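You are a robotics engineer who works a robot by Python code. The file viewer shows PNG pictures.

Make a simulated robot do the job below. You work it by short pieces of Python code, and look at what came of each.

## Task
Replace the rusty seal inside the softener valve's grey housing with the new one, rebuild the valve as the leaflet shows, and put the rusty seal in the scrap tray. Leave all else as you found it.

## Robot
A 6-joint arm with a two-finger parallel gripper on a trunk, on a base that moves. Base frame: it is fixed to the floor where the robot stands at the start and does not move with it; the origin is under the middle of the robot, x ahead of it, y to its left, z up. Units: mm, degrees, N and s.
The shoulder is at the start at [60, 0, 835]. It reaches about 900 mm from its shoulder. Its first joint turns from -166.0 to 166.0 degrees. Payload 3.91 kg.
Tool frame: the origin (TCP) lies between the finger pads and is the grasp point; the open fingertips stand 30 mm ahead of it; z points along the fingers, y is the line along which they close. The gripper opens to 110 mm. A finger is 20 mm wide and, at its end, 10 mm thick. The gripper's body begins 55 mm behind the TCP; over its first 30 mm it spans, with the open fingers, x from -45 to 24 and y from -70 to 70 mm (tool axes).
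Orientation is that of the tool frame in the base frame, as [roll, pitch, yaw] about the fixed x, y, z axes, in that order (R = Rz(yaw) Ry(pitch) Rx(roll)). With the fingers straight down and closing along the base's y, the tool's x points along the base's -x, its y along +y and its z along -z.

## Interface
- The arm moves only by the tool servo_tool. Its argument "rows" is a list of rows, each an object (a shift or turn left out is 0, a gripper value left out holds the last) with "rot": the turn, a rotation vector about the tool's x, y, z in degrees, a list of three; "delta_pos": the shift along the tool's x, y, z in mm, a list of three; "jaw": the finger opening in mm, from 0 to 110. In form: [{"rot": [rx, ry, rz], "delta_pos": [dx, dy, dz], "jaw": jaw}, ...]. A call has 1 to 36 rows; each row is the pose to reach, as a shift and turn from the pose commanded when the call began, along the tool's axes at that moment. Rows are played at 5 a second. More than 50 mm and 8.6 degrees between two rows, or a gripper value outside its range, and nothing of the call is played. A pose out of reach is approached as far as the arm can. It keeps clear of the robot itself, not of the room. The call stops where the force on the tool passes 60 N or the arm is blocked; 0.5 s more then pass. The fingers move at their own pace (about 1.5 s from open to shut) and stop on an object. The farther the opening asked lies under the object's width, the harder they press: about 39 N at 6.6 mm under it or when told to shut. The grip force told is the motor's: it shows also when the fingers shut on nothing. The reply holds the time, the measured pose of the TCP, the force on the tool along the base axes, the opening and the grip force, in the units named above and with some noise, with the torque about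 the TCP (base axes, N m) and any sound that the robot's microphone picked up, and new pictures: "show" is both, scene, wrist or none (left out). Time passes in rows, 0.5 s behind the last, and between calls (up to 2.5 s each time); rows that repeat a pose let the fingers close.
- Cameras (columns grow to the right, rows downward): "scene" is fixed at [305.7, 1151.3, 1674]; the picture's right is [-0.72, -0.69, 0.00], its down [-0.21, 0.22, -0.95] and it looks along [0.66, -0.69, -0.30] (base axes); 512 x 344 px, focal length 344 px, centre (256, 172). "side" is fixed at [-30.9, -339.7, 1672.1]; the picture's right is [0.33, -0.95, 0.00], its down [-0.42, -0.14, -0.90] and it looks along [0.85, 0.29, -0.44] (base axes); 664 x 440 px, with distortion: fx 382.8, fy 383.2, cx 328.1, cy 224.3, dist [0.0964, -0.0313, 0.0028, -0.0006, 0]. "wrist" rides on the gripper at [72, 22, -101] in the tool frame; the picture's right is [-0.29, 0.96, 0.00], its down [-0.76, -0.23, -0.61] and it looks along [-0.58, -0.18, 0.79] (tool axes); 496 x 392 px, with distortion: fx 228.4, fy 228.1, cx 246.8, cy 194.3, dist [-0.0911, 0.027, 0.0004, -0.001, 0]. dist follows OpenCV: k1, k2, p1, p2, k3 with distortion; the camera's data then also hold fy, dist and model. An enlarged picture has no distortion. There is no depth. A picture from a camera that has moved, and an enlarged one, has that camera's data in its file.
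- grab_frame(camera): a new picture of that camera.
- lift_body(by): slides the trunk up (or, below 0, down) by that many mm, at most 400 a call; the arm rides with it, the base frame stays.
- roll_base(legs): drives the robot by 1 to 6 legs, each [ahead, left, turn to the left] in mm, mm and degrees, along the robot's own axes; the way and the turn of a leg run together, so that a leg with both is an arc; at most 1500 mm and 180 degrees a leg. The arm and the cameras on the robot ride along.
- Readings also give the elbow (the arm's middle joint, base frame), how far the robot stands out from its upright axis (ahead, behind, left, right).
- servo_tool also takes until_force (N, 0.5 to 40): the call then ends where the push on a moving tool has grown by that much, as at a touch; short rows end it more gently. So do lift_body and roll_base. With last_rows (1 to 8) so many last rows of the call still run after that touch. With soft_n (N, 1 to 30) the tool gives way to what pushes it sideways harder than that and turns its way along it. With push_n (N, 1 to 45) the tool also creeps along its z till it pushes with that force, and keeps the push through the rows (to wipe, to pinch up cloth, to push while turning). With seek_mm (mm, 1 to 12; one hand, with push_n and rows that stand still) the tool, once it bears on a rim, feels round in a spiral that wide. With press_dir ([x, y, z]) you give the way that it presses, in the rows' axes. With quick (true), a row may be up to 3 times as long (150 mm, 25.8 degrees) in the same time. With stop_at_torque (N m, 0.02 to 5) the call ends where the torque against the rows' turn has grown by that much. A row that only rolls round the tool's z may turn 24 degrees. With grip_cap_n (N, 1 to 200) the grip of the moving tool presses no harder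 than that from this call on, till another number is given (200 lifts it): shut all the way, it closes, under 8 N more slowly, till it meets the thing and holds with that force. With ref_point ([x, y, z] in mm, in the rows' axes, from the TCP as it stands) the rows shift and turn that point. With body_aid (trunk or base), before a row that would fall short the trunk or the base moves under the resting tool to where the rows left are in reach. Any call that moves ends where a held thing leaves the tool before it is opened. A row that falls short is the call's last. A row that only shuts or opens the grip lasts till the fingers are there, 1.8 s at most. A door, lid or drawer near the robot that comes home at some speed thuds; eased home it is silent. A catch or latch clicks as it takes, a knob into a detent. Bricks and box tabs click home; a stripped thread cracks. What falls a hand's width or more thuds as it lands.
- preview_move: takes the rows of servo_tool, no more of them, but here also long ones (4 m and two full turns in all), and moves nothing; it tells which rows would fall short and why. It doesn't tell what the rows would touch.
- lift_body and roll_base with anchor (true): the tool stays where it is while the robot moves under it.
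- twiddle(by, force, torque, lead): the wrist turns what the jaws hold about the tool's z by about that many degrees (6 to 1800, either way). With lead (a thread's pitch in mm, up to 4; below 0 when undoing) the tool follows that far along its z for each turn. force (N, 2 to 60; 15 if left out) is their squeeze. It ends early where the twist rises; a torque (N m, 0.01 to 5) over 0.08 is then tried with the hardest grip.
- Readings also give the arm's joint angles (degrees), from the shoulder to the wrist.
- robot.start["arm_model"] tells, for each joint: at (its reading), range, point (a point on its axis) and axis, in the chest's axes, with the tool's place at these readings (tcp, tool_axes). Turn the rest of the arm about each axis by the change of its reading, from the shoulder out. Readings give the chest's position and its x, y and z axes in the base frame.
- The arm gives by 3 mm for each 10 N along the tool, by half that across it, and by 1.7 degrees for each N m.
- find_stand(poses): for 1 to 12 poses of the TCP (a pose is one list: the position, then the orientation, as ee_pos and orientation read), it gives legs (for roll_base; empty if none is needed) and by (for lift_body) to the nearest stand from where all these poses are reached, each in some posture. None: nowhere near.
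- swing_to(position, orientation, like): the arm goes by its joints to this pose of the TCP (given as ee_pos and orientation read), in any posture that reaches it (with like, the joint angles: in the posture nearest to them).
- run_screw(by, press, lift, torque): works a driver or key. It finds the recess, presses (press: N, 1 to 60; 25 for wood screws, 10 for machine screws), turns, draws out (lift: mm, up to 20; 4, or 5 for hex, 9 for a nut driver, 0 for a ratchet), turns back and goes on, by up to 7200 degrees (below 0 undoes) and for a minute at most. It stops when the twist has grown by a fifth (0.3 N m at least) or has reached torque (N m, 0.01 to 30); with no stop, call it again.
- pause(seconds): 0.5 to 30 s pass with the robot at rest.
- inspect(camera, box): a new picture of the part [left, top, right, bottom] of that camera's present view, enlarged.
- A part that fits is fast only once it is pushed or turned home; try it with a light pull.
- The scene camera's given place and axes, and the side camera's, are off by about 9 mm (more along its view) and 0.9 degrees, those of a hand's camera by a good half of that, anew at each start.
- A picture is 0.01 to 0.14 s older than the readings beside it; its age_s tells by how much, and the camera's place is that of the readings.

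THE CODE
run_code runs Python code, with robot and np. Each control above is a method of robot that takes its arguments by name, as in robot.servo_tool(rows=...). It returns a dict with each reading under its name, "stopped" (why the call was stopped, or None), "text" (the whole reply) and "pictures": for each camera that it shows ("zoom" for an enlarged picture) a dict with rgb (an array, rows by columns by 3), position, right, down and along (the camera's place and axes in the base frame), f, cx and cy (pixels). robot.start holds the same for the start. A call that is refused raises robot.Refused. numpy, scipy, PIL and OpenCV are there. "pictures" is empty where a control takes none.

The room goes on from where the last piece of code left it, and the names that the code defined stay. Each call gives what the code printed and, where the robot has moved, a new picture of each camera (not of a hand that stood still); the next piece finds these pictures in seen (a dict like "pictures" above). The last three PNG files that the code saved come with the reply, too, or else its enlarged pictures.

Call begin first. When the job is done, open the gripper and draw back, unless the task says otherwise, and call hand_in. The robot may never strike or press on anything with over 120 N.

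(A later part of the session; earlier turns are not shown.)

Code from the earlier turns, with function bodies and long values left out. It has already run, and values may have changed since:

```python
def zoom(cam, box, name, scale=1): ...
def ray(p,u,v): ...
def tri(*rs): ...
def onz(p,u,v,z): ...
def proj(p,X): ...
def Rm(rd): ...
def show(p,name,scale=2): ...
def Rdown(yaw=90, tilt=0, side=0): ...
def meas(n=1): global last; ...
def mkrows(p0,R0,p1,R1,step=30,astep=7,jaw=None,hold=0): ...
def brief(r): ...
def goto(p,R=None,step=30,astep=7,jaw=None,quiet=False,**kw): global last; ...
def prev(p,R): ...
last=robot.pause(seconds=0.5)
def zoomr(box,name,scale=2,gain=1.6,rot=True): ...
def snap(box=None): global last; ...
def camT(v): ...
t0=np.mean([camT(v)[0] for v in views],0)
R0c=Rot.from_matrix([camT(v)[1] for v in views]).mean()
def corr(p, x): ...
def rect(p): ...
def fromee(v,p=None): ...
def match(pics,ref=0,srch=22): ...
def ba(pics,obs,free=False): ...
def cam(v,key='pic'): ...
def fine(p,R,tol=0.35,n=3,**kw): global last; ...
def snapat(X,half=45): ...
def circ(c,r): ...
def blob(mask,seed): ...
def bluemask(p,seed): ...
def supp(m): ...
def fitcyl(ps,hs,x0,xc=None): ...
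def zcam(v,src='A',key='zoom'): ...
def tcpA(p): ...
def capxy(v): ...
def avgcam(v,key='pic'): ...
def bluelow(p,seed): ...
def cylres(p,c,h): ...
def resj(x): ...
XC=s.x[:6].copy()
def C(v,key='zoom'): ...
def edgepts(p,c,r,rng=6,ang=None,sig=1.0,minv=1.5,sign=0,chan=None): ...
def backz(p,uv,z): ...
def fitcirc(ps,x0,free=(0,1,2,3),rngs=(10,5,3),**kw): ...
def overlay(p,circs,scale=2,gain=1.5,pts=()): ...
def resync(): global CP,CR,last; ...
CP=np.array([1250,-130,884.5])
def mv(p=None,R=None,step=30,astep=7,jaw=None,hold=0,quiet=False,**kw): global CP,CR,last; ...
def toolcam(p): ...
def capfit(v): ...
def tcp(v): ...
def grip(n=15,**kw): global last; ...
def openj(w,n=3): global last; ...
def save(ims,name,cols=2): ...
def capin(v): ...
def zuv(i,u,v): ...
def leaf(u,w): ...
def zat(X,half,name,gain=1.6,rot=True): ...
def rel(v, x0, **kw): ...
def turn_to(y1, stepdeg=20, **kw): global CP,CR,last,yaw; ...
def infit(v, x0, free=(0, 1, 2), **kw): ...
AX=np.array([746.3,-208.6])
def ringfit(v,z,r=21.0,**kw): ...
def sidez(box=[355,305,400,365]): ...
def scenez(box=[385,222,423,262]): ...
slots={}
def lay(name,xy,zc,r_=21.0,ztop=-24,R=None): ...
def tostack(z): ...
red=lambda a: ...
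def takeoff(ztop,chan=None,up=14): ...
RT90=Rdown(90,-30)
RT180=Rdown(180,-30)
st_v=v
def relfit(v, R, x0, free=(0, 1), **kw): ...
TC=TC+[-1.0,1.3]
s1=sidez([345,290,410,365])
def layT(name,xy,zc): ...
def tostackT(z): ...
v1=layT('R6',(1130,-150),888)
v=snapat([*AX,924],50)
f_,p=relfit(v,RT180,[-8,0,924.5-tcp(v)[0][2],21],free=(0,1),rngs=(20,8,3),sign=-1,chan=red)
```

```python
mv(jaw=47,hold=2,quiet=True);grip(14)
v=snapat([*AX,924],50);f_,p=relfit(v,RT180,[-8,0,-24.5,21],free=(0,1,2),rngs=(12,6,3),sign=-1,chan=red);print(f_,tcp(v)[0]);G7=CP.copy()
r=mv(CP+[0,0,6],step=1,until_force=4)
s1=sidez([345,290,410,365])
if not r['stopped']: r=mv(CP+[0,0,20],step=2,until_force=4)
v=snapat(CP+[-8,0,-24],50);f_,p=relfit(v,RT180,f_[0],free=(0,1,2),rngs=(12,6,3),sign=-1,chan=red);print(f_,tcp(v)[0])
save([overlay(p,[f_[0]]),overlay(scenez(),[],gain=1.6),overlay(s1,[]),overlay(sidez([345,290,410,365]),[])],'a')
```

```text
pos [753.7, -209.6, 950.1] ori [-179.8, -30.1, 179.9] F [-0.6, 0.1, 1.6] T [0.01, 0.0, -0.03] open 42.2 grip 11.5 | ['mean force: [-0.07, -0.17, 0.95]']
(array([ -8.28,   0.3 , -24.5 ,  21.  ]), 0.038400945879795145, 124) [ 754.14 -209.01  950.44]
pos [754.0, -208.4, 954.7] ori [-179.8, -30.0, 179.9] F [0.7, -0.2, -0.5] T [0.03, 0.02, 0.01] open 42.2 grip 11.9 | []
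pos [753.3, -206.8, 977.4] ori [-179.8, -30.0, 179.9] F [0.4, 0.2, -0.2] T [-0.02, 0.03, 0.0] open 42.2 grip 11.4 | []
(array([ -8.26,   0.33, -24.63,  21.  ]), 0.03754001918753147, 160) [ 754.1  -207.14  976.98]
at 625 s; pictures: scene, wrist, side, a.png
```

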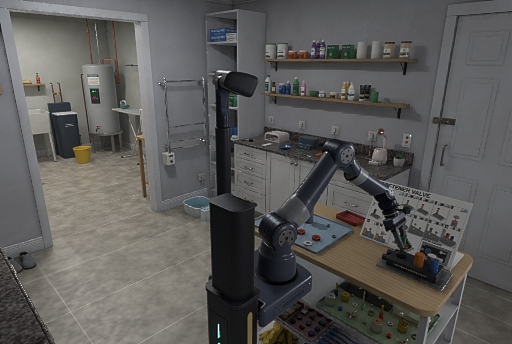

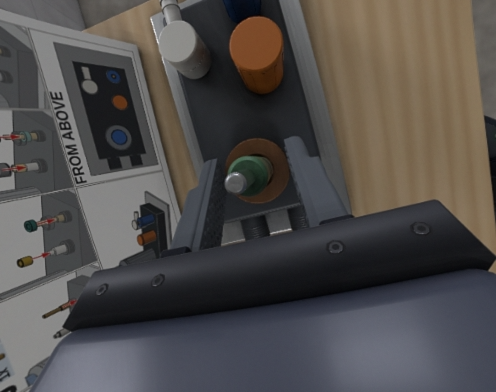

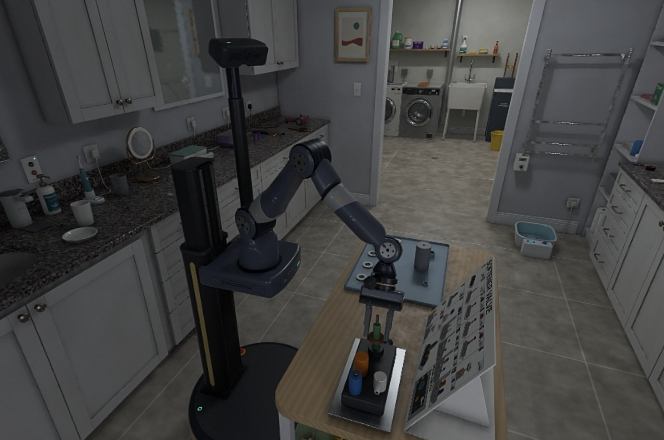

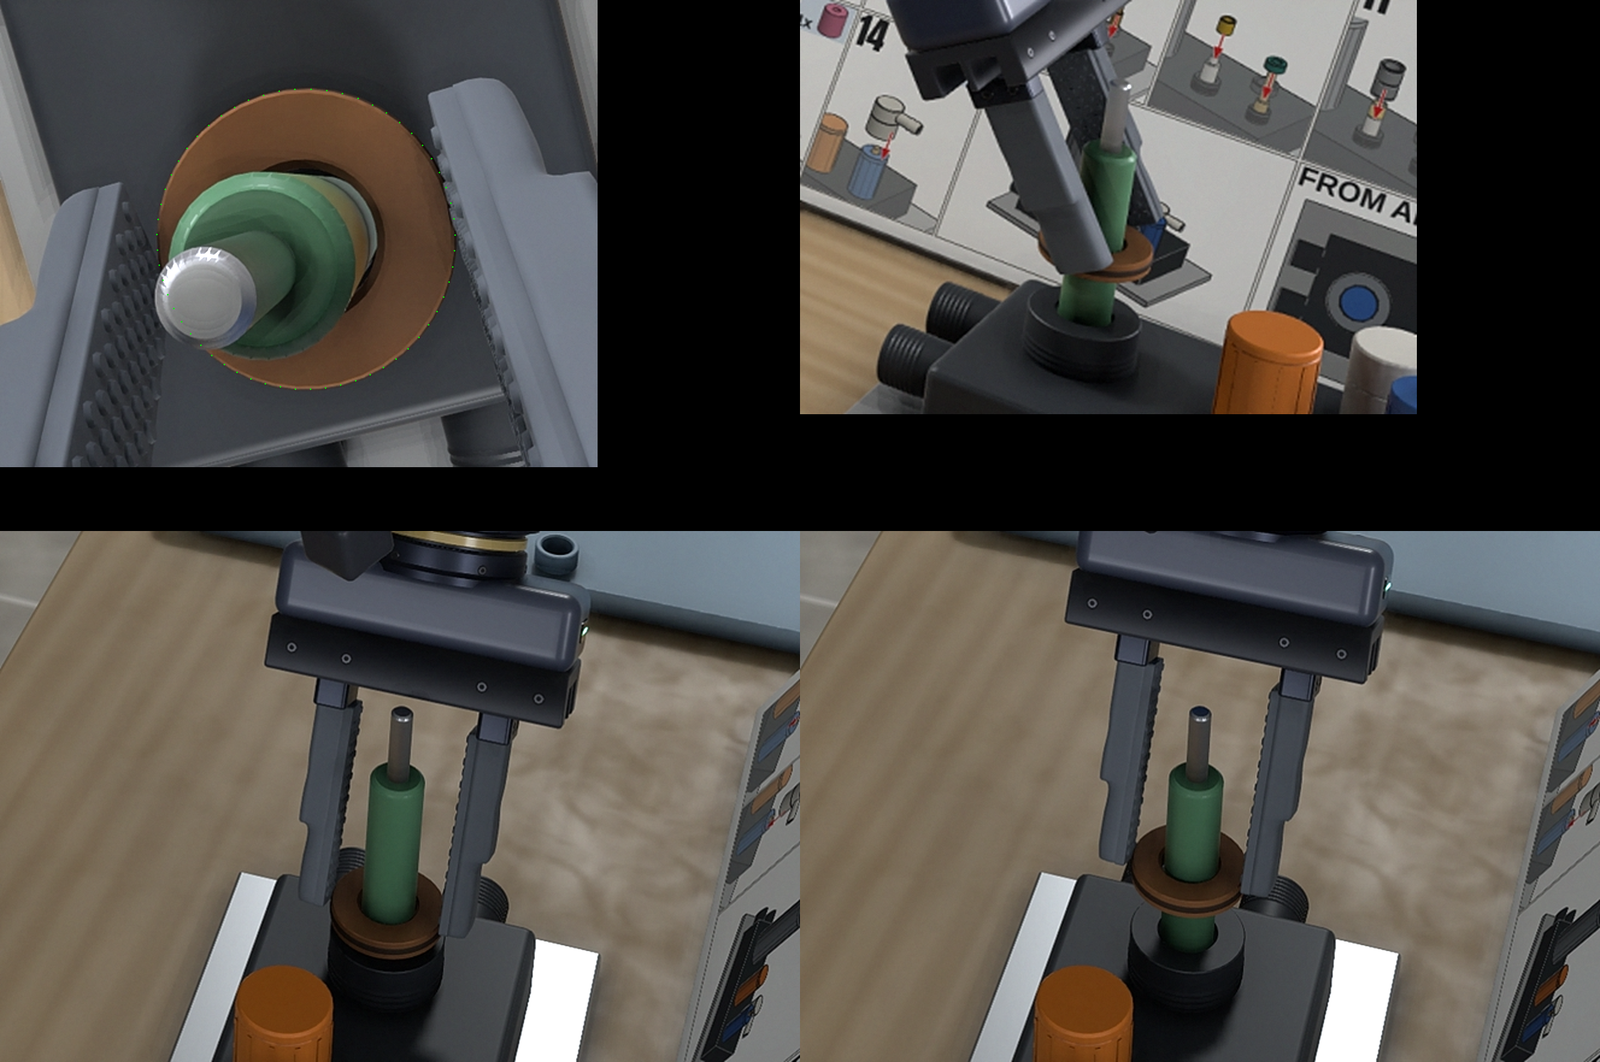

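```python
v1=layT('R7',(1160,-223),886)
RT0=Rdown(0,-30)
mv([1300,-130,1040],Rdown(45,-30),quiet=True);mv([1439.2,-148.7,980],RT0,jaw=56,quiet=True)
mv([1439.2,-148.7,893],step=8,until_force=3)
v=snapat(CP+[8,0,-30],50)
f_,p=relfit(v,RT0,[8,0,862.3-tcp(v)[0][2],21],free=(0,1),rngs=(20,8,3),sign=-1);print(f_,tcp(v)[0])
print(relfit(v,RT0,f_[0],free=(0,1,2),rngs=(4,3),sign=-1)[0])
save([overlay(C(v1),[]),overlay(p,[f_[0]],gain=1.1)],'a')
```

```text
pos [1160.7, -223.5, 887.2] ori [179.9, -30.1, 90.1] F [0.5, 0.0, 0.4] T [-0.03, 0.03, -0.02] open 42.2 grip 11.8 | ["stopped in row 7: the force on the tool changed by as much as was asked; the commanded pose now lies on the row's line, as far along as the tool got"]
R7 [1160.  -223.   887.2]
pos [1160.7, -223.7, 887.4] ori [179.9, -30.2, 90.1] F [-1.0, -0.2, 0.3] T [0.0, -0.01, 0.01] open 53.8 grip 0.0 | ['mean force: [-0.12, -0.18, -0.18]']
pos [1440.0, -149.3, 893.5] ori [-179.7, -30.0, 0.0] F [0.3, 0.0, -0.7] T [0.0, -0.01, -0.01] open 56.1 grip 0.1 | []
(array([  7.34,  -0.37, -31.89,  21.  ]), 0.09409484024871695, 180) [1439.28 -149.06  894.19]
(array([  7.36,  -0.41, -31.1 ,  21.  ]), 0.04333848903344517, 180)
at 651 s; pictures: scene, wrist, side, a.png
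```

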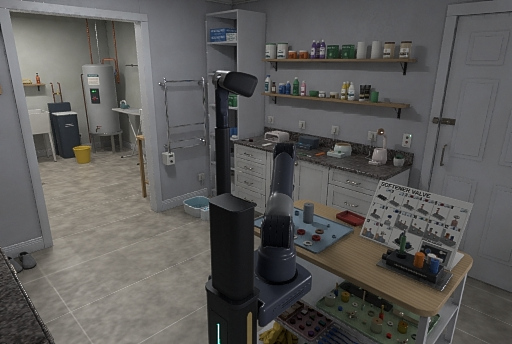

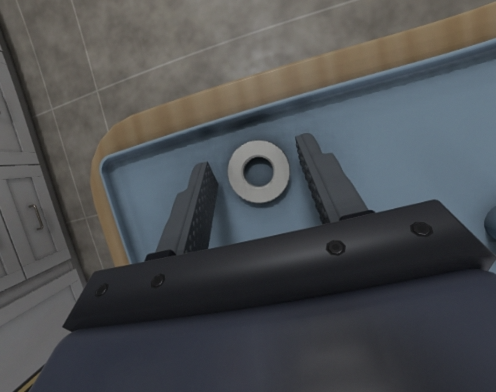

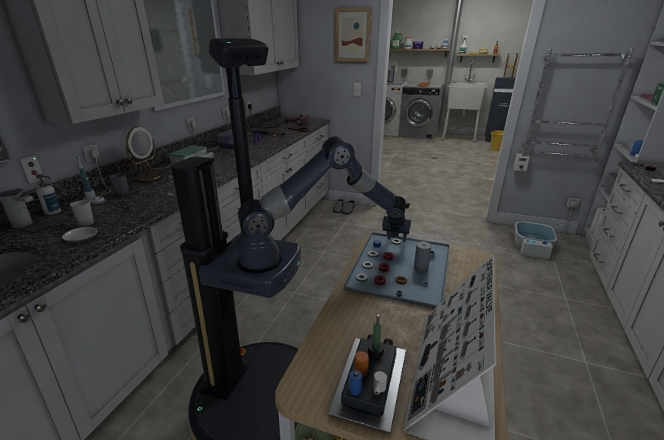

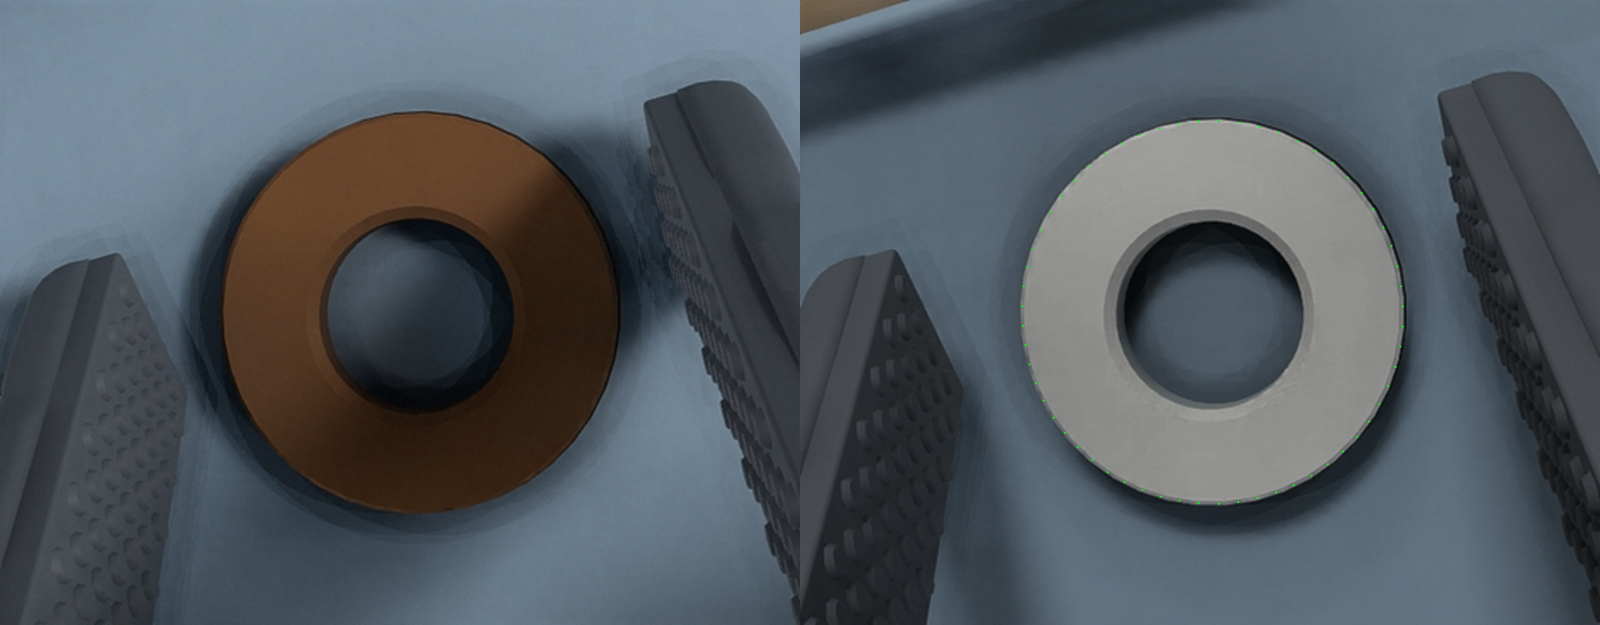

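```python
mv(CP+[-0.7,-0.6,-6.4],step=1.2,until_force=2.5)
mv(jaw=47,hold=2,quiet=True);grip(14)
mv(CP+[0,0,15],step=3,quiet=True)
v=snapat(CP+[8,0,-24],50);f_,p=relfit(v,RT0,[8,0,-24.6,21],free=(0,1,2),rngs=(12,6,3),sign=-1);print('in hand',f_)
mv(CP+[0,0,110],step=20,quiet=True);mv([1200,-130,1070],Rdown(60,-30),quiet=True);mv([950,-160,1075],Rdown(130,-30),quiet=True);mv([*TC,1068],RT180)
v=snapat(CP+[-8,0,-24],50);f_,p=relfit(v,RT180,[-8,0,-24.6,21],free=(0,1,2),rngs=(12,6,3),sign=-1);print('in hand',f_)
zt=tcp(v)[0][2]
save([overlay(p,[f_[0],[f_[0][0],f_[0][1],1020.3-zt,4],[f_[0][0],f_[0][1],989.5-zt,9.6]],gain=1.1),overlay(scenez(),[])],'a')
```

```text
pos [1439.2, -149.7, 887.3] ori [-179.7, -30.0, 0.0] F [1.2, -0.1, -0.2] T [0.02, 0.0, 0.0] open 56.1 grip 0.0 | []
pos [1439.3, -150.5, 886.8] ori [179.6, -30.1, 0.3] F [-0.1, -0.1, -0.1] T [0.05, 0.01, -0.01] open 41.7 grip 12.0 | ['mean force: [0.2, 0.32, 0.14]']
in hand (array([  7.88,  -0.16, -25.38,  21.  ]), 0.03880970612306811, 171)
pos [753.7, -207.8, 1067.9] ori [179.9, -29.7, -179.9] F [0.3, -0.4, -0.3] T [0.02, -0.05, 0.0] open 41.7 grip 11.3 | []
in hand (array([ -7.67,   0.17, -25.22,  21.  ]), 0.034125982003089916, 167)
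at 667 s; pictures: scene, wrist, side, a.png
```

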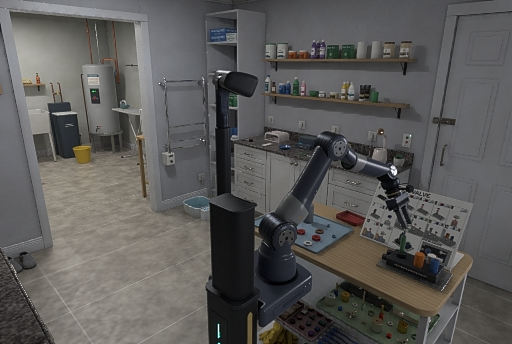

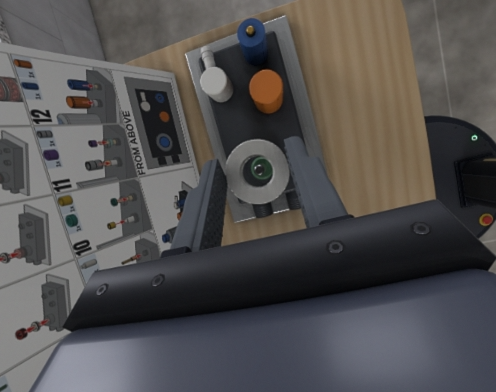

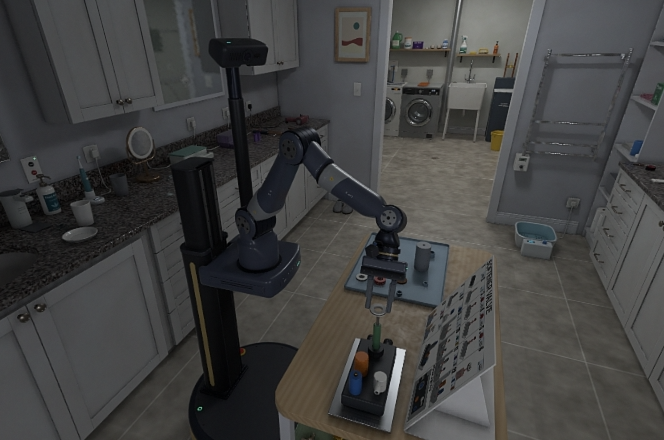

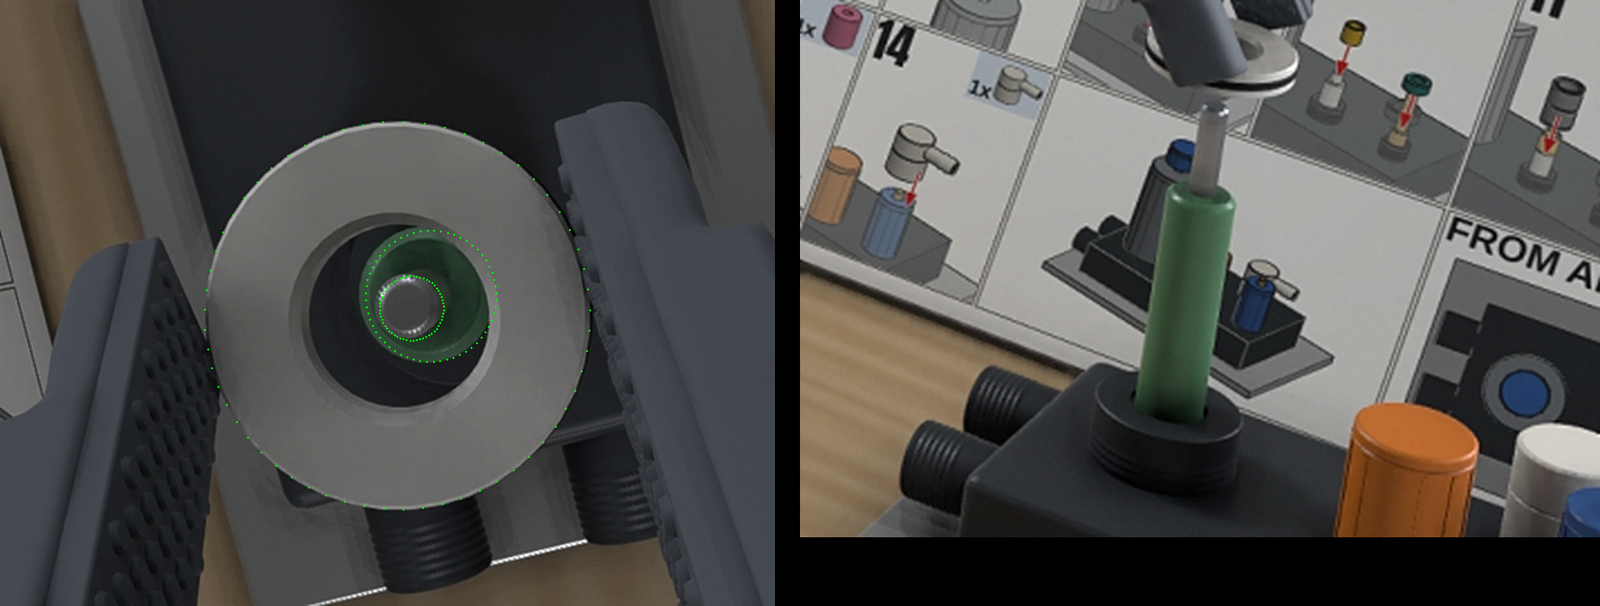

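```python
green=lambda a:a[...,1]-0.5*(a[...,0]+a[...,2])
mv([*TC,1028],step=4,until_force=2.5)
v=snapat(CP+[-8,0,-28],35);f_,p=relfit(v,RT180,[-7.7,0.2,-25.2,21],free=(0,1,2),rngs=(12,6,3),sign=-1);zt=tcp(v)[0][2]
g_,p=relfit(v,RT180,[f_[0][0],f_[0][1],989.5-zt,9.6],free=(0,1),rngs=(16,8,4),sign=-1,chan=green,minv=0.8);print(f_,g_)
save([overlay(p,[f_[0],g_[0]],gain=1.3)],'a')
```

```text
pos [753.0, -207.2, 1026.9] ori [179.9, -29.8, -180.0] F [0.4, -0.2, -0.2] T [-0.01, -0.05, 0.02] open 41.7 grip 11.1 | []
(array([ -7.64,   0.2 , -25.28,  21.  ]), 0.02111979146753029, 163) (array([ -7.83,   0.29, -38.15,   9.6 ]), 0.17250843165110918, 106)
at 670 s; pictures: scene, wrist, side, a.png
```

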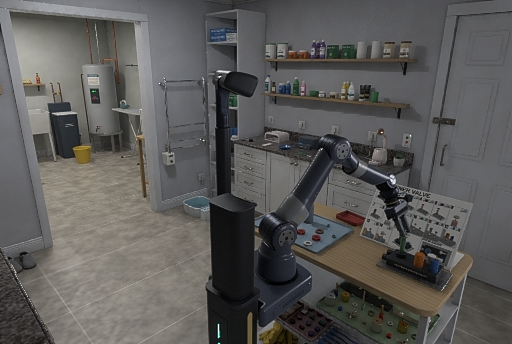

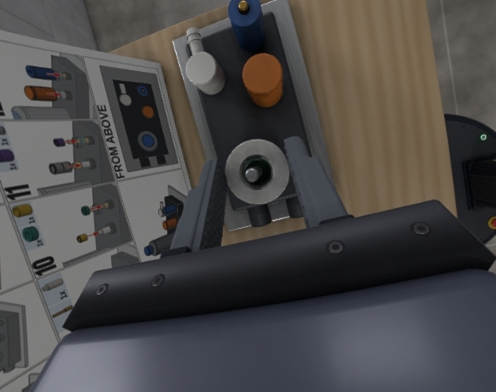

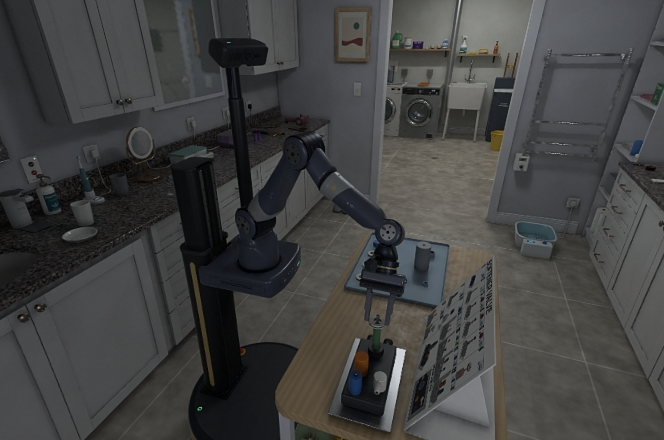

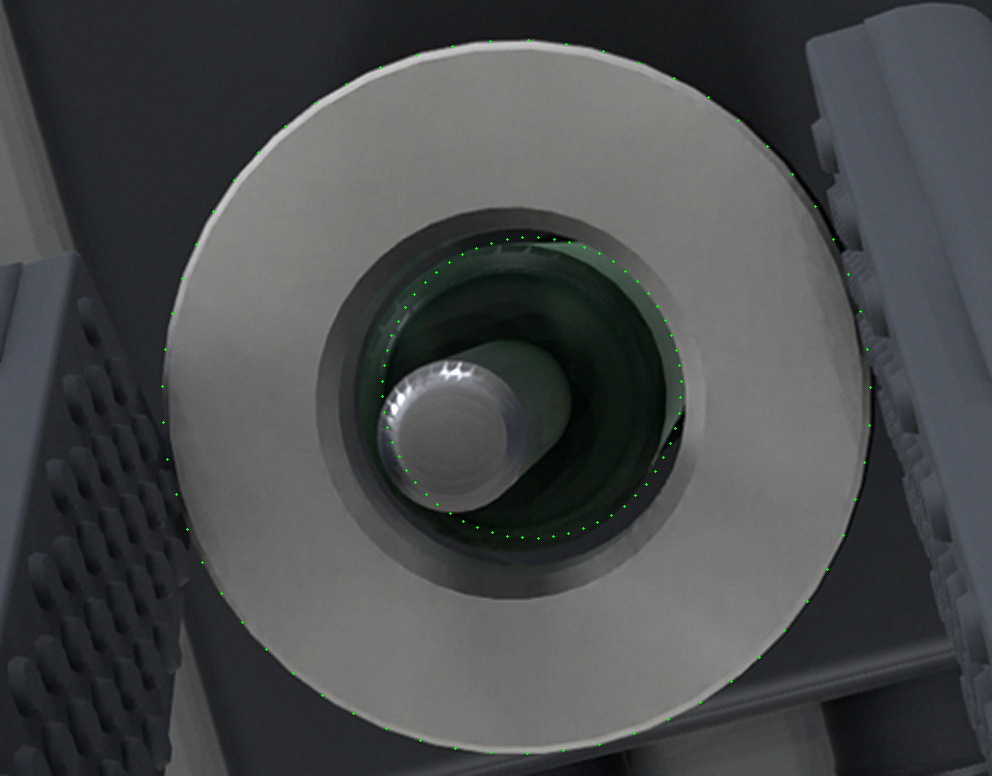

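```python
print(backz(p,np.array([[452/2,436/2]]),1020.3-zt),backz(p,np.array([[505/2,404/2]]),991-zt),zt)
pf,_=relfit(v,RT180,[*backz(p,np.array([[452/2,436/2]]),1020.3-zt)[0],4],free=(0,1),rngs=(5,3));print(pf)
cst=C(st_v);print(fitcirc([cst],[*onz(cst,451/2,420/2,1020.3),4],free=(0,1),rngs=(5,3)),fitcirc([cst],[*onz(cst,475/2,407/2,989.5),9.6],free=(0,1,3),rngs=(8,4,3),chan=green,sign=-1))
```

```text
[[-7.46 -1.   -7.35]] [[ -7.32  -1.32 -36.65]] 1027.6520367755352
(array([-7.47, -1.02, -7.35,  4.  ]), 0.0439082746745274, 174)
(array([ 746.23, -208.42, 1020.3 ,    4.  ]), 0.07796123725317106, 143) (array([ 746.15, -208.49,  989.5 ,    9.94]), 0.04503967665599795, 177)
at 670 s; pictures: none, as the robot has not moved
```

```python
def pinfit(v,R,guess,zt):
    # search the pin's top rim near the guess
    best=None
    for dx in (-1.5,0,1.5):
        for dy in (-1.5,0,1.5):
            try: f_,p=relfit(v,R,[guess[0]+dx,guess[1]+dy,1020.3-zt,4],free=(0,1),rngs=(10,5,3))
            except Exception: continue
            e=edgepts(p,f_[0][:3],4,3);dd=np.abs(np.linalg.norm(backz(p,e,f_[0][2])[:,:2]-f_[0][:2],axis=1)-4)
            sc=(dd<0.15).sum()
            if best is None or sc>best[0]:best=(sc,f_[0],p)
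    return best
def align(R,ring0,chan=None,n=3,tol=0.5,ang=None):
    for i in range(n+1):
        v=snapat(CP+np.array(ring0[:3])+[0,0,5],42);zt=(tcp(v)[0][2]+CP[2])/2
        f_,p=relfit(v,R,ring0,free=(0,1,2),rngs=(12,6,3),sign=-1,chan=chan,ang=ang)
        sc,pf,p=pinfit(v,R,f_[0],zt);d=pf[:2]-f_[0][:2];print('ring',f_[0],round(f_[1],3),'pin',pf,sc,'d',d)
        if np.linalg.norm(d)<tol or i==n or np.linalg.norm(d)>4:break
        mv(CP+[*(0.8*d),0],quiet=True)
    return overlay(p,[f_[0],pf],gain=1.3),d
im,d=align(RT180,[-7.7,0.2,-25.2,21])
r=mv([*CP[:2],1012],step=1,until_force=3)
if not r['stopped']:
    r=mv([*(CP[:2]+TC)/2,957],step=3,until_force=3)
v=snapat(CP+[-8,0,-24],50);f_,p=relfit(v,RT180,[-7.7,0.2,-25.2,21],free=(0,1,2),rngs=(12,6,3),sign=-1);print(f_,CP)
save([im,overlay(p,[f_[0]],gain=1.2),overlay(scenez(),[],gain=1.5),overlay(sidez([345,300,410,365]),[])],'a')
```

```text
ring [ -7.65   0.19 -25.23  21.  ] 0.028 pin [-7.44 -1.07 -7.58  4.  ] 147 d [ 0.2  -1.26]
ring [ -7.64   0.19 -25.24  21.  ] 0.028 pin [-7.43 -0.2  -7.43  4.  ] 147 d [ 0.22 -0.39]
pos [753.4, -208.4, 1013.3] ori [179.9, -29.8, -180.0] F [-0.8, 0.1, 0.1] T [0.01, 0.0, 0.0] open 41.7 grip 11.0 | []
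pos [753.7, -207.8, 954.4] ori [179.9, -29.8, -180.0] F [0.3, -0.2, -0.2] T [0.02, -0.05, -0.01] open 41.7 grip 11.8 | []
(array([ -7.66,   0.16, -25.03,  21.  ]), 0.026436420627494073, 127) [ 753.08 -208.    957.  ]
at 680 s; pictures: scene, wrist, side, a.png
```

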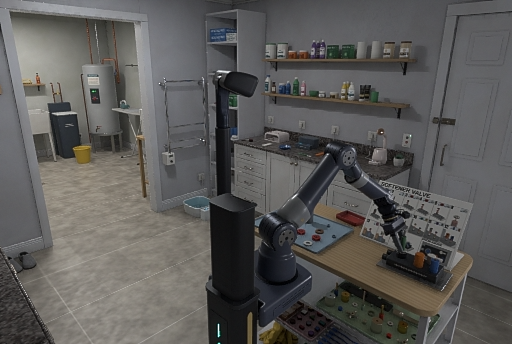

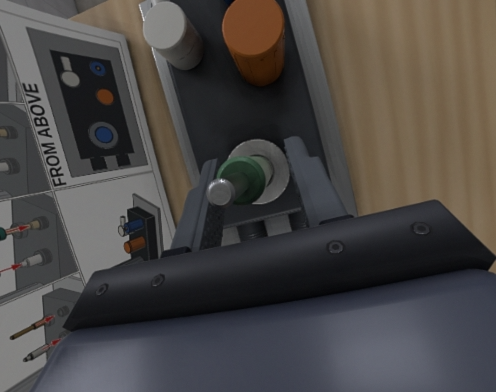

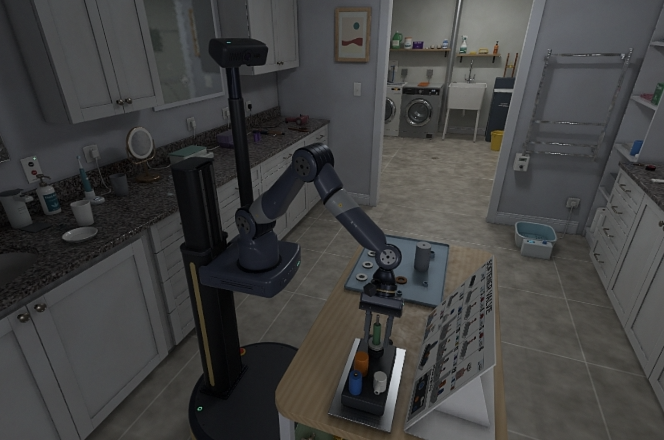

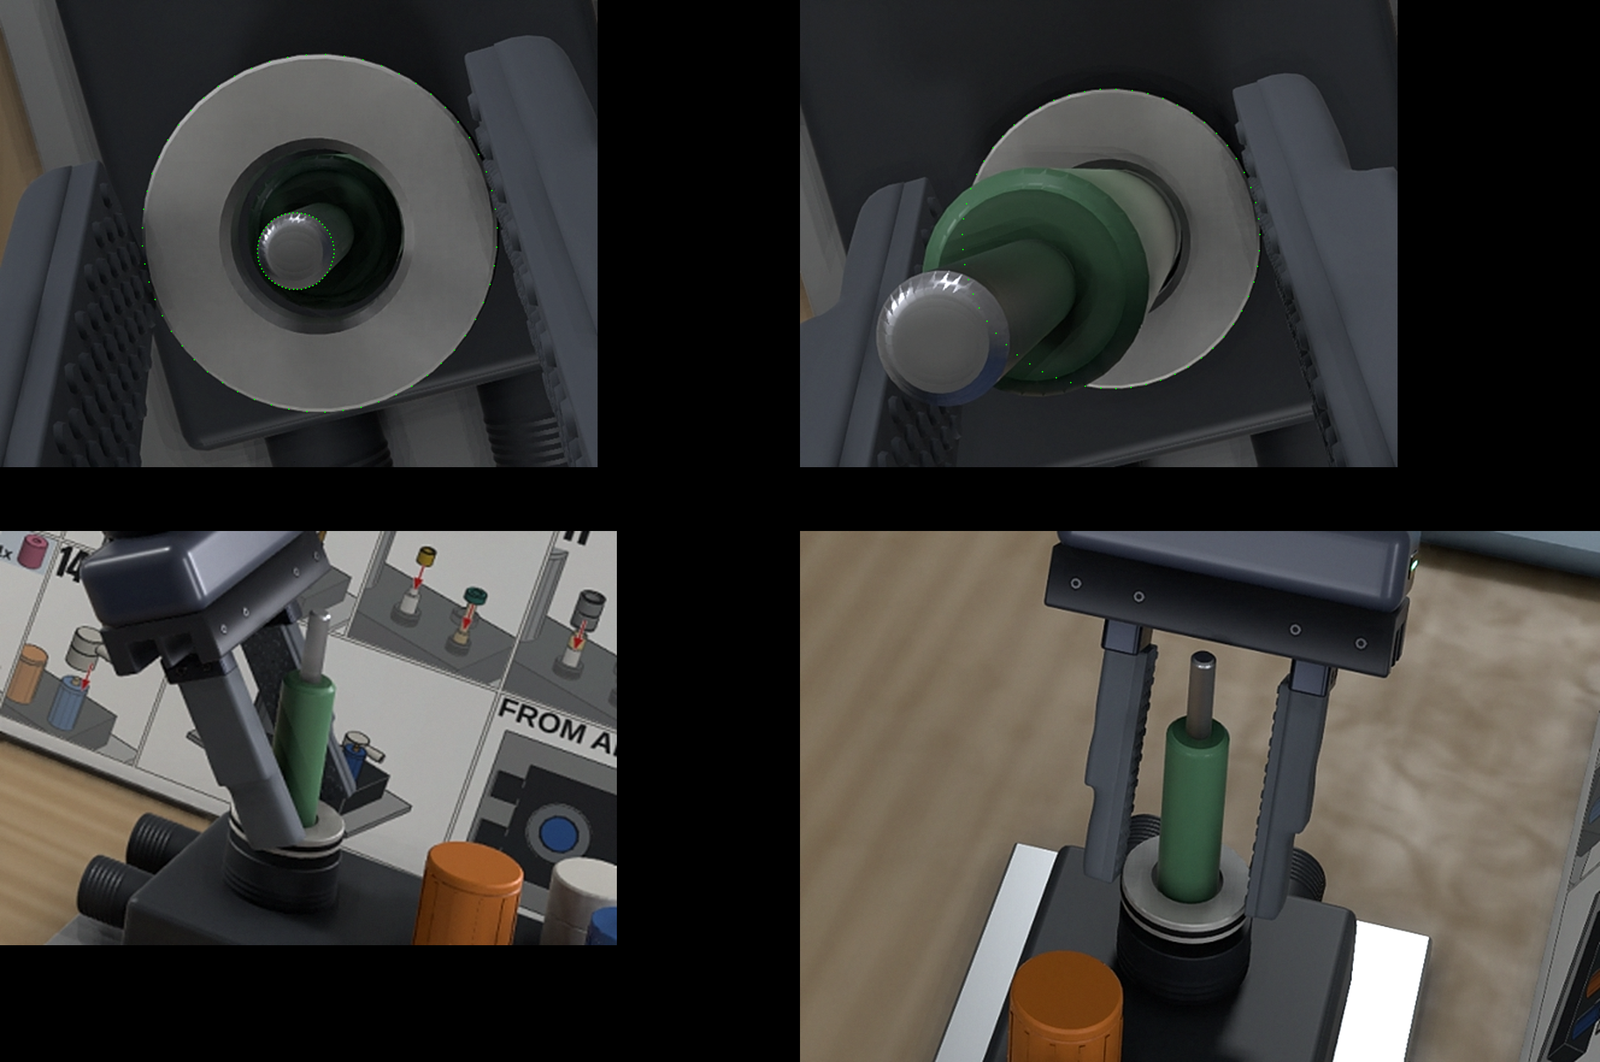

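```python
r=mv([*CP[:2],945],step=1,until_force=3);print(CP)
openj(54)
mv([*CP[:2],1068],step=10,until_force=4,quiet=True)
s1=overlay(scenez([388,228,420,262]),[],gain=1.5)
mv([950,-160,1070],RT90,quiet=True);mv([*slots['R6'][:2],990],quiet=True);mv([*slots['R6'][:2],888.3],step=10,until_force=3)
v=snapat(CP+[0,8,-20],50);f_,p=relfit(v,RT90,[0,8,-19.5,21],free=(0,1,2),rngs=(20,8,3),sign=-1,chan=red);print(f_)
d=f_[0][:2]-[0,8]
mv(CP+[*d,0],jaw=47,hold=2,quiet=True);grip(14)
mv(CP+[0,0,15],step=3,quiet=True);mv(CP+[0,0,90],quiet=True);mv([950,-160,1075],Rdown(130,-30),quiet=True);mv([*TC,1068],RT180,quiet=True)
v=snapat(CP+[-8,0,-20],50);f_,p=relfit(v,RT180,[-8,0,-19.5,21],free=(0,1,2),rngs=(20,8,3),sign=-1,chan=red);print('in hand',f_)
zt=tcp(v)[0][2];sc,pf,_=pinfit(v,RT180,f_[0],zt);print(pf,sc)
save([s1,overlay(p,[f_[0],pf],gain=1.3)],'a')
```

```text
pos [754.2, -207.8, 950.6] ori [179.9, -29.8, -180.0] F [-0.5, -0.3, 0.8] T [0.02, 0.02, 0.03] open 41.7 grip 11.2 | ["stopped in row 10: the force on the tool changed by as much as was asked; the commanded pose now lies on the row's line, as far along as the tool got"]
[ 753.08 -208.    950.6 ]
pos [754.1, -207.8, 950.6] ori [179.8, -29.8, -179.9] F [-0.4, -0.2, -0.5] T [0.01, -0.01, -0.03] open 53.7 grip 0.0 | ['mean force: [0.13, -0.2, 0.08]']
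pos [1128.7, -150.6, 887.7] ori [180.0, -30.2, 90.2] F [-0.3, 0.3, 0.6] T [0.06, 0.0, -0.01] open 53.7 grip 0.0 | []
(array([  1.52,   7.66, -19.12,  21.  ]), 0.03862280714161592, 180)
pos [1131.7, -151.3, 889.1] ori [-179.9, -30.0, 89.9] F [-0.5, 0.1, 2.3] T [0.04, -0.08, 0.0] open 41.9 grip 11.3 | ['mean force: [-0.02, 0.47, 1.88]']
in hand (array([ -8.5 ,   0.27, -19.16,  21.  ]), 0.03733436433268977, 180)
[ -5.97  -0.63 -48.51   4.  ] 104
at 709 s; pictures: scene, wrist, side, a.png
```

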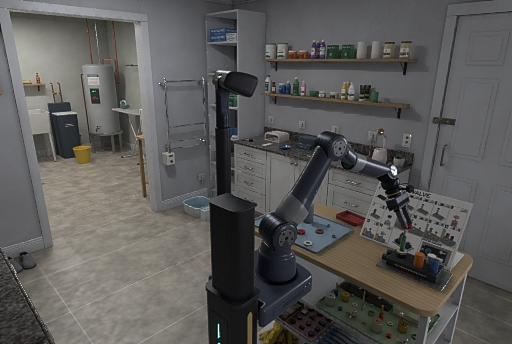

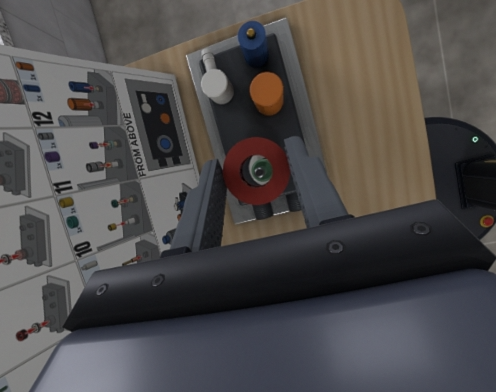

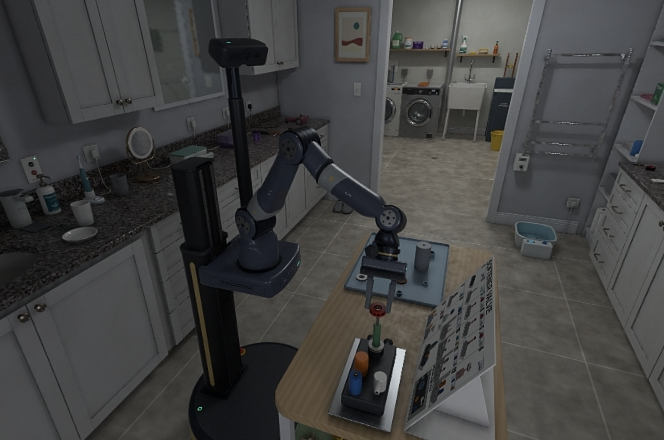

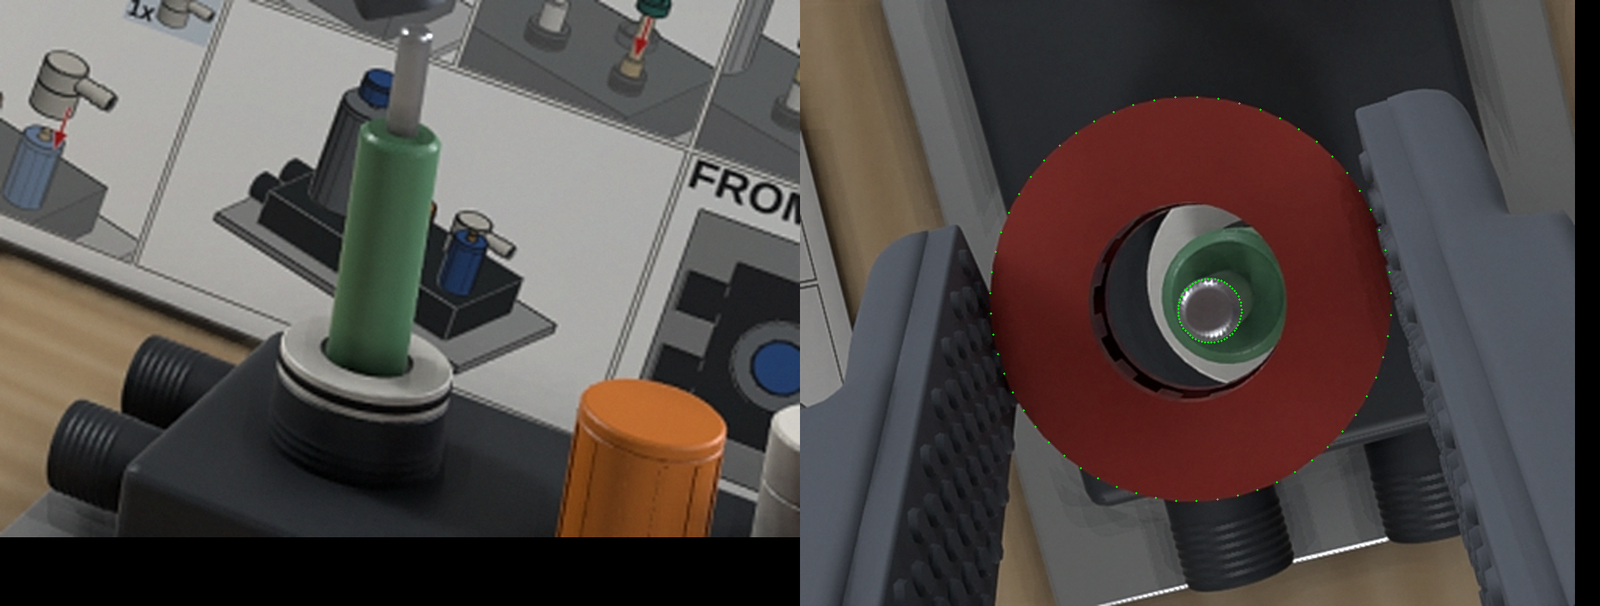

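```python
mv([*(CP[:2]+[1.8,-0.7]),1068],quiet=True)
mv([*CP[:2],1029],step=4,until_force=2.5)
im,d=align(RT180,[-8.5,0.27,-19.2,21],chan=red)
r=mv([*CP[:2],1012],step=1,until_force=3)
if not r['stopped']:
    r=mv([*CP[:2],965],step=3,until_force=3)
if not r['stopped']:
    r=mv([*CP[:2],953],step=1,until_force=3)
print(CP)
save([im,overlay(scenez(),[],gain=1.5),overlay(sidez([345,300,410,365]),[])],'a')
```

```text
pos [754.5, -207.0, 1027.7] ori [-179.8, -30.2, -180.0] F [0.0, -0.1, -1.4] T [0.02, 0.01, 0.0] open 41.9 grip 11.5 | []
ring [ -8.47   0.28 -19.1   21.  ] 0.032 pin [-9.88 -0.51 -7.95  4.  ] 169 d [-1.4  -0.78]
ring [ -8.47   0.27 -19.07  21.  ] 0.031 pin [-8.41  0.32 -8.6   4.  ] 162 d [0.06 0.05]
pos [754.2, -208.7, 1011.4] ori [-179.8, -30.2, -180.0] F [-0.4, -1.1, 0.2] T [0.04, 0.01, 0.03] open 41.9 grip 11.5 | []
pos [754.4, -210.8, 964.0] ori [-179.9, -30.2, -180.0] F [0.0, -0.1, 0.0] T [0.04, 0.01, 0.01] open 41.9 grip 11.5 | []
pos [754.9, -209.4, 957.2] ori [-179.8, -30.2, -180.0] F [-0.9, 0.7, 1.2] T [0.04, 0.01, 0.01] open 41.9 grip 11.8 | ["stopped in row 9: the force on the tool changed by as much as was asked; the commanded pose now lies on the row's line, as far along as the tool got"]
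[ 753.68 -208.83  957.2 ]
at 723 s; pictures: scene, wrist, side, a.png
```

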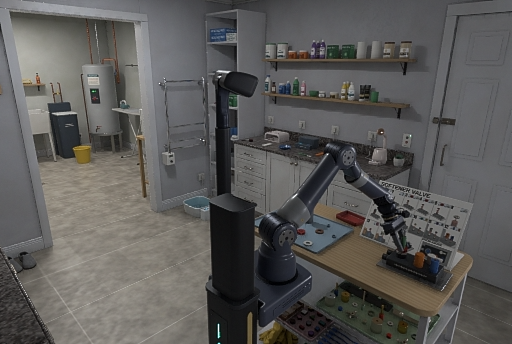

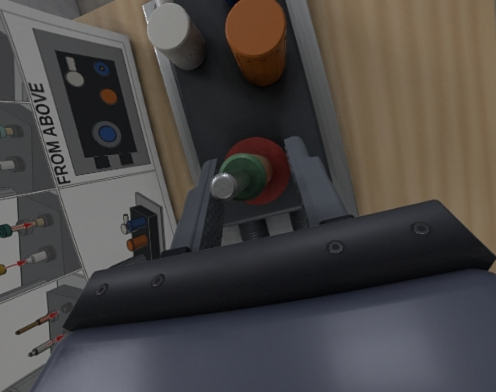

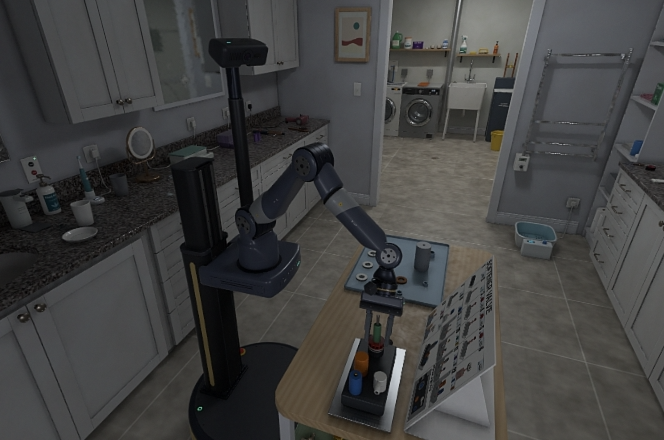

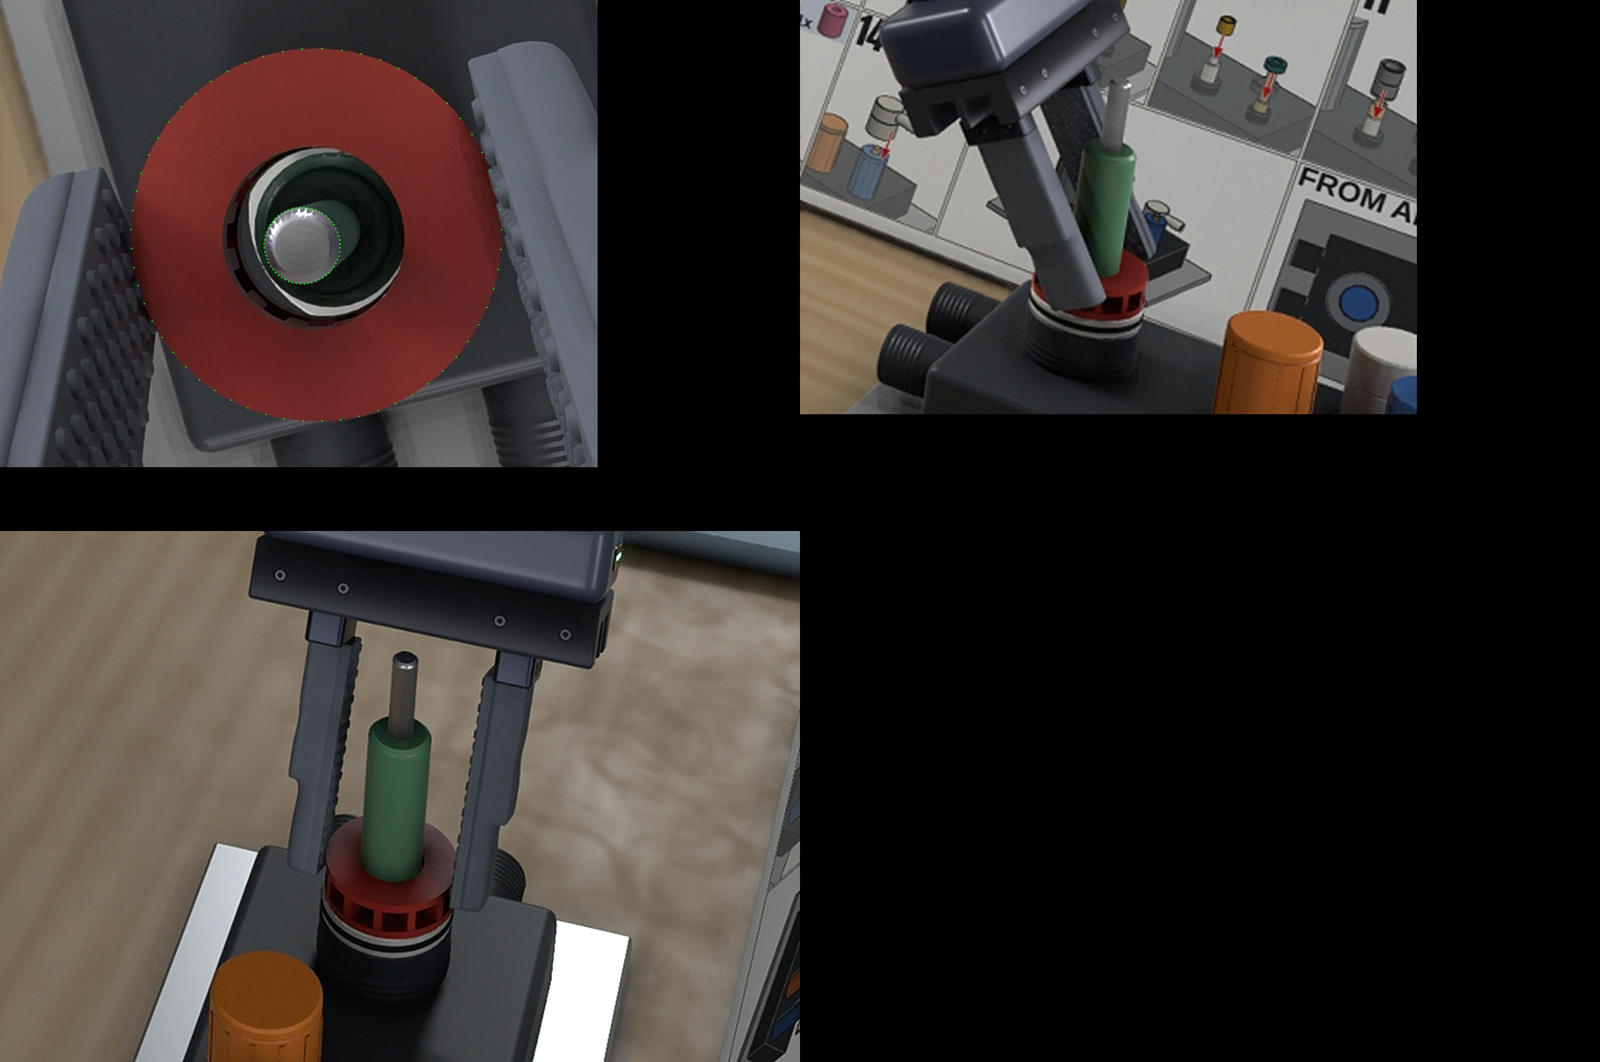

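```python
def fetch(xy,yw,spacer):
    R=Rdown(yw,-30);off=-8*np.array([-np.cos(np.radians(yw)),-np.sin(np.radians(yw))])  # ring relative to TCP
    zt=-19.3 if spacer else -24.8;ch=red if spacer else None;zg=888.3 if spacer else 887.0
    T=np.array(xy)-off
    mv([950,-160,1070],Rdown(max(yw,90),-30),quiet=True,jaw=54);mv([*T,1040],R,quiet=True);mv([*T,zg+12],step=15,until_force=3,quiet=True)
    if last['stopped']:return False
    v=snapat(CP+[*off,-32],50);f_,p=relfit(v,R,[*off,zt-12,21],free=(0,1),rngs=(25,10,4),sign=-1,chan=ch)
    f_,p=relfit(v,R,f_[0],free=(0,1,2),rngs=(5,3),sign=-1,chan=ch);print('on tray',f_)
    d=f_[0][:2]-off;dz=f_[0][2]-zt
    if np.linalg.norm(d)>4 or f_[1]>0.12 or abs(dz+12)>2.5: save([overlay(p,[f_[0]])],'a');return False
    mv(CP+[*d,dz],step=1.5,until_force=2.5,quiet=True)
    if last['stopped']: mv(CP+[0,0,1.3],quiet=True)
    mv(jaw=47,hold=2,quiet=True);grip(14)
    mv(CP+[0,0,15],step=3,quiet=True);mv([*CP[:2],1040],quiet=True);mv([950,-160,1075],Rdown(max(yw+40,100),-30),quiet=True);mv([*TC,1068],RT180,quiet=True)
    return last['opening']>39
def thread(spacer,zbot):
    zt=-19.3 if spacer else -24.8;ch=red if spacer else None
    v=snapat(CP+[-8,0,zt],50);f_,p=relfit(v,RT180,[-8,0,zt,21],free=(0,1,2),rngs=(20,8,3),sign=-1,chan=ch);print('in hand',f_)
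    if f_[1]>0.12: save([overlay(p,[f_[0]])],'a');return False
    zb=f_[0][2]-(14.1 if spacer else 7.4)
    mv([*(TC+[-8,0.2]-f_[0][:2]),1068],quiet=True)
    mv([*CP[:2],1029],step=4,until_force=2.5,quiet=True)
    if last['stopped']:return False
    im,d=align(RT180,f_[0],chan=ch)
    zs=zbot-zb;ok=False
    if np.linalg.norm(d)<1.2:
        r=mv([*CP[:2],max(1012,zs+2)],step=1,until_force=3,quiet=True)
        if not r['stopped'] and zs+6<1012: r=mv([*CP[:2],zs+6],step=3,until_force=3,quiet=True)
        if not r['stopped']:
            r=mv([*CP[:2],zs-5],step=1,until_force=3,quiet=True);ok=bool(r['stopped']) and abs(CP[2]-zs)<2.5
    print('seat expected',zs,'reached',CP[2],ok)
    if ok:
        openj(54);mv([*CP[:2],1068],step=10,until_force=4,quiet=True)
    save([im,overlay(scenez([388,228,420,262]),[],gain=1.5)],'a');return ok
TC=np.array([753.5,-208.3])
openj(54);mv([*CP[:2],1068],step=10,until_force=4,quiet=True)
if fetch((1130,-74.5),90,False): thread(False,939)
```

```text
pos [755.0, -211.2, 958.4] ori [-179.9, -30.2, -179.9] F [-0.6, -0.2, -0.4] T [-0.01, -0.02, -0.03] open 53.7 grip 0.1 | ['mean force: [0.0, -0.26, 0.29]']
on tray (array([  0.87,   8.37, -38.2 ,  21.  ]), 0.03727350120292172, 180)
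pos [1132.7, -82.5, 886.4] ori [180.0, -30.1, 90.0] F [-0.2, 0.2, -0.4] T [-0.01, 0.0, 0.01] open 41.7 grip 11.4 | ['mean force: [0.26, -0.45, 0.15]']
in hand (array([ -8.57,   0.27, -23.59,  21.  ]), 0.02885209190335125, 160)
ring [ -8.57   0.27 -23.6   21.  ] 0.031 pin [-9.27 -0.33 -9.33  4.  ] 141 d [-0.7 -0.6]
ring [ -8.56   0.27 -23.6   21.  ] 0.024 pin [-8.55 -0.12 -9.54  4.  ] 145 d [ 0.01 -0.39]
pos [754.7, -209.5, 969.5] ori [179.9, -29.9, 180.0] F [-1.6, -0.2, -0.1] T [-0.01, -0.01, 0.0] open 41.7 grip 10.8 | ["stopped in row 9: the force on the tool changed by as much as was asked; the commanded pose now lies on the row's line, as far along as the tool got"]
seat expected 969.9870708720268 reached 969.5 True
pos [754.7, -209.9, 969.0] ori [179.8, -29.9, 180.0] F [-0.1, -0.4, -0.6] T [-0.01, 0.0, 0.0] open 54.0 grip 0.0 | ['mean force: [0.05, 0.03, -0.19]']
at 772 s; pictures: scene, wrist, side, a.png
```

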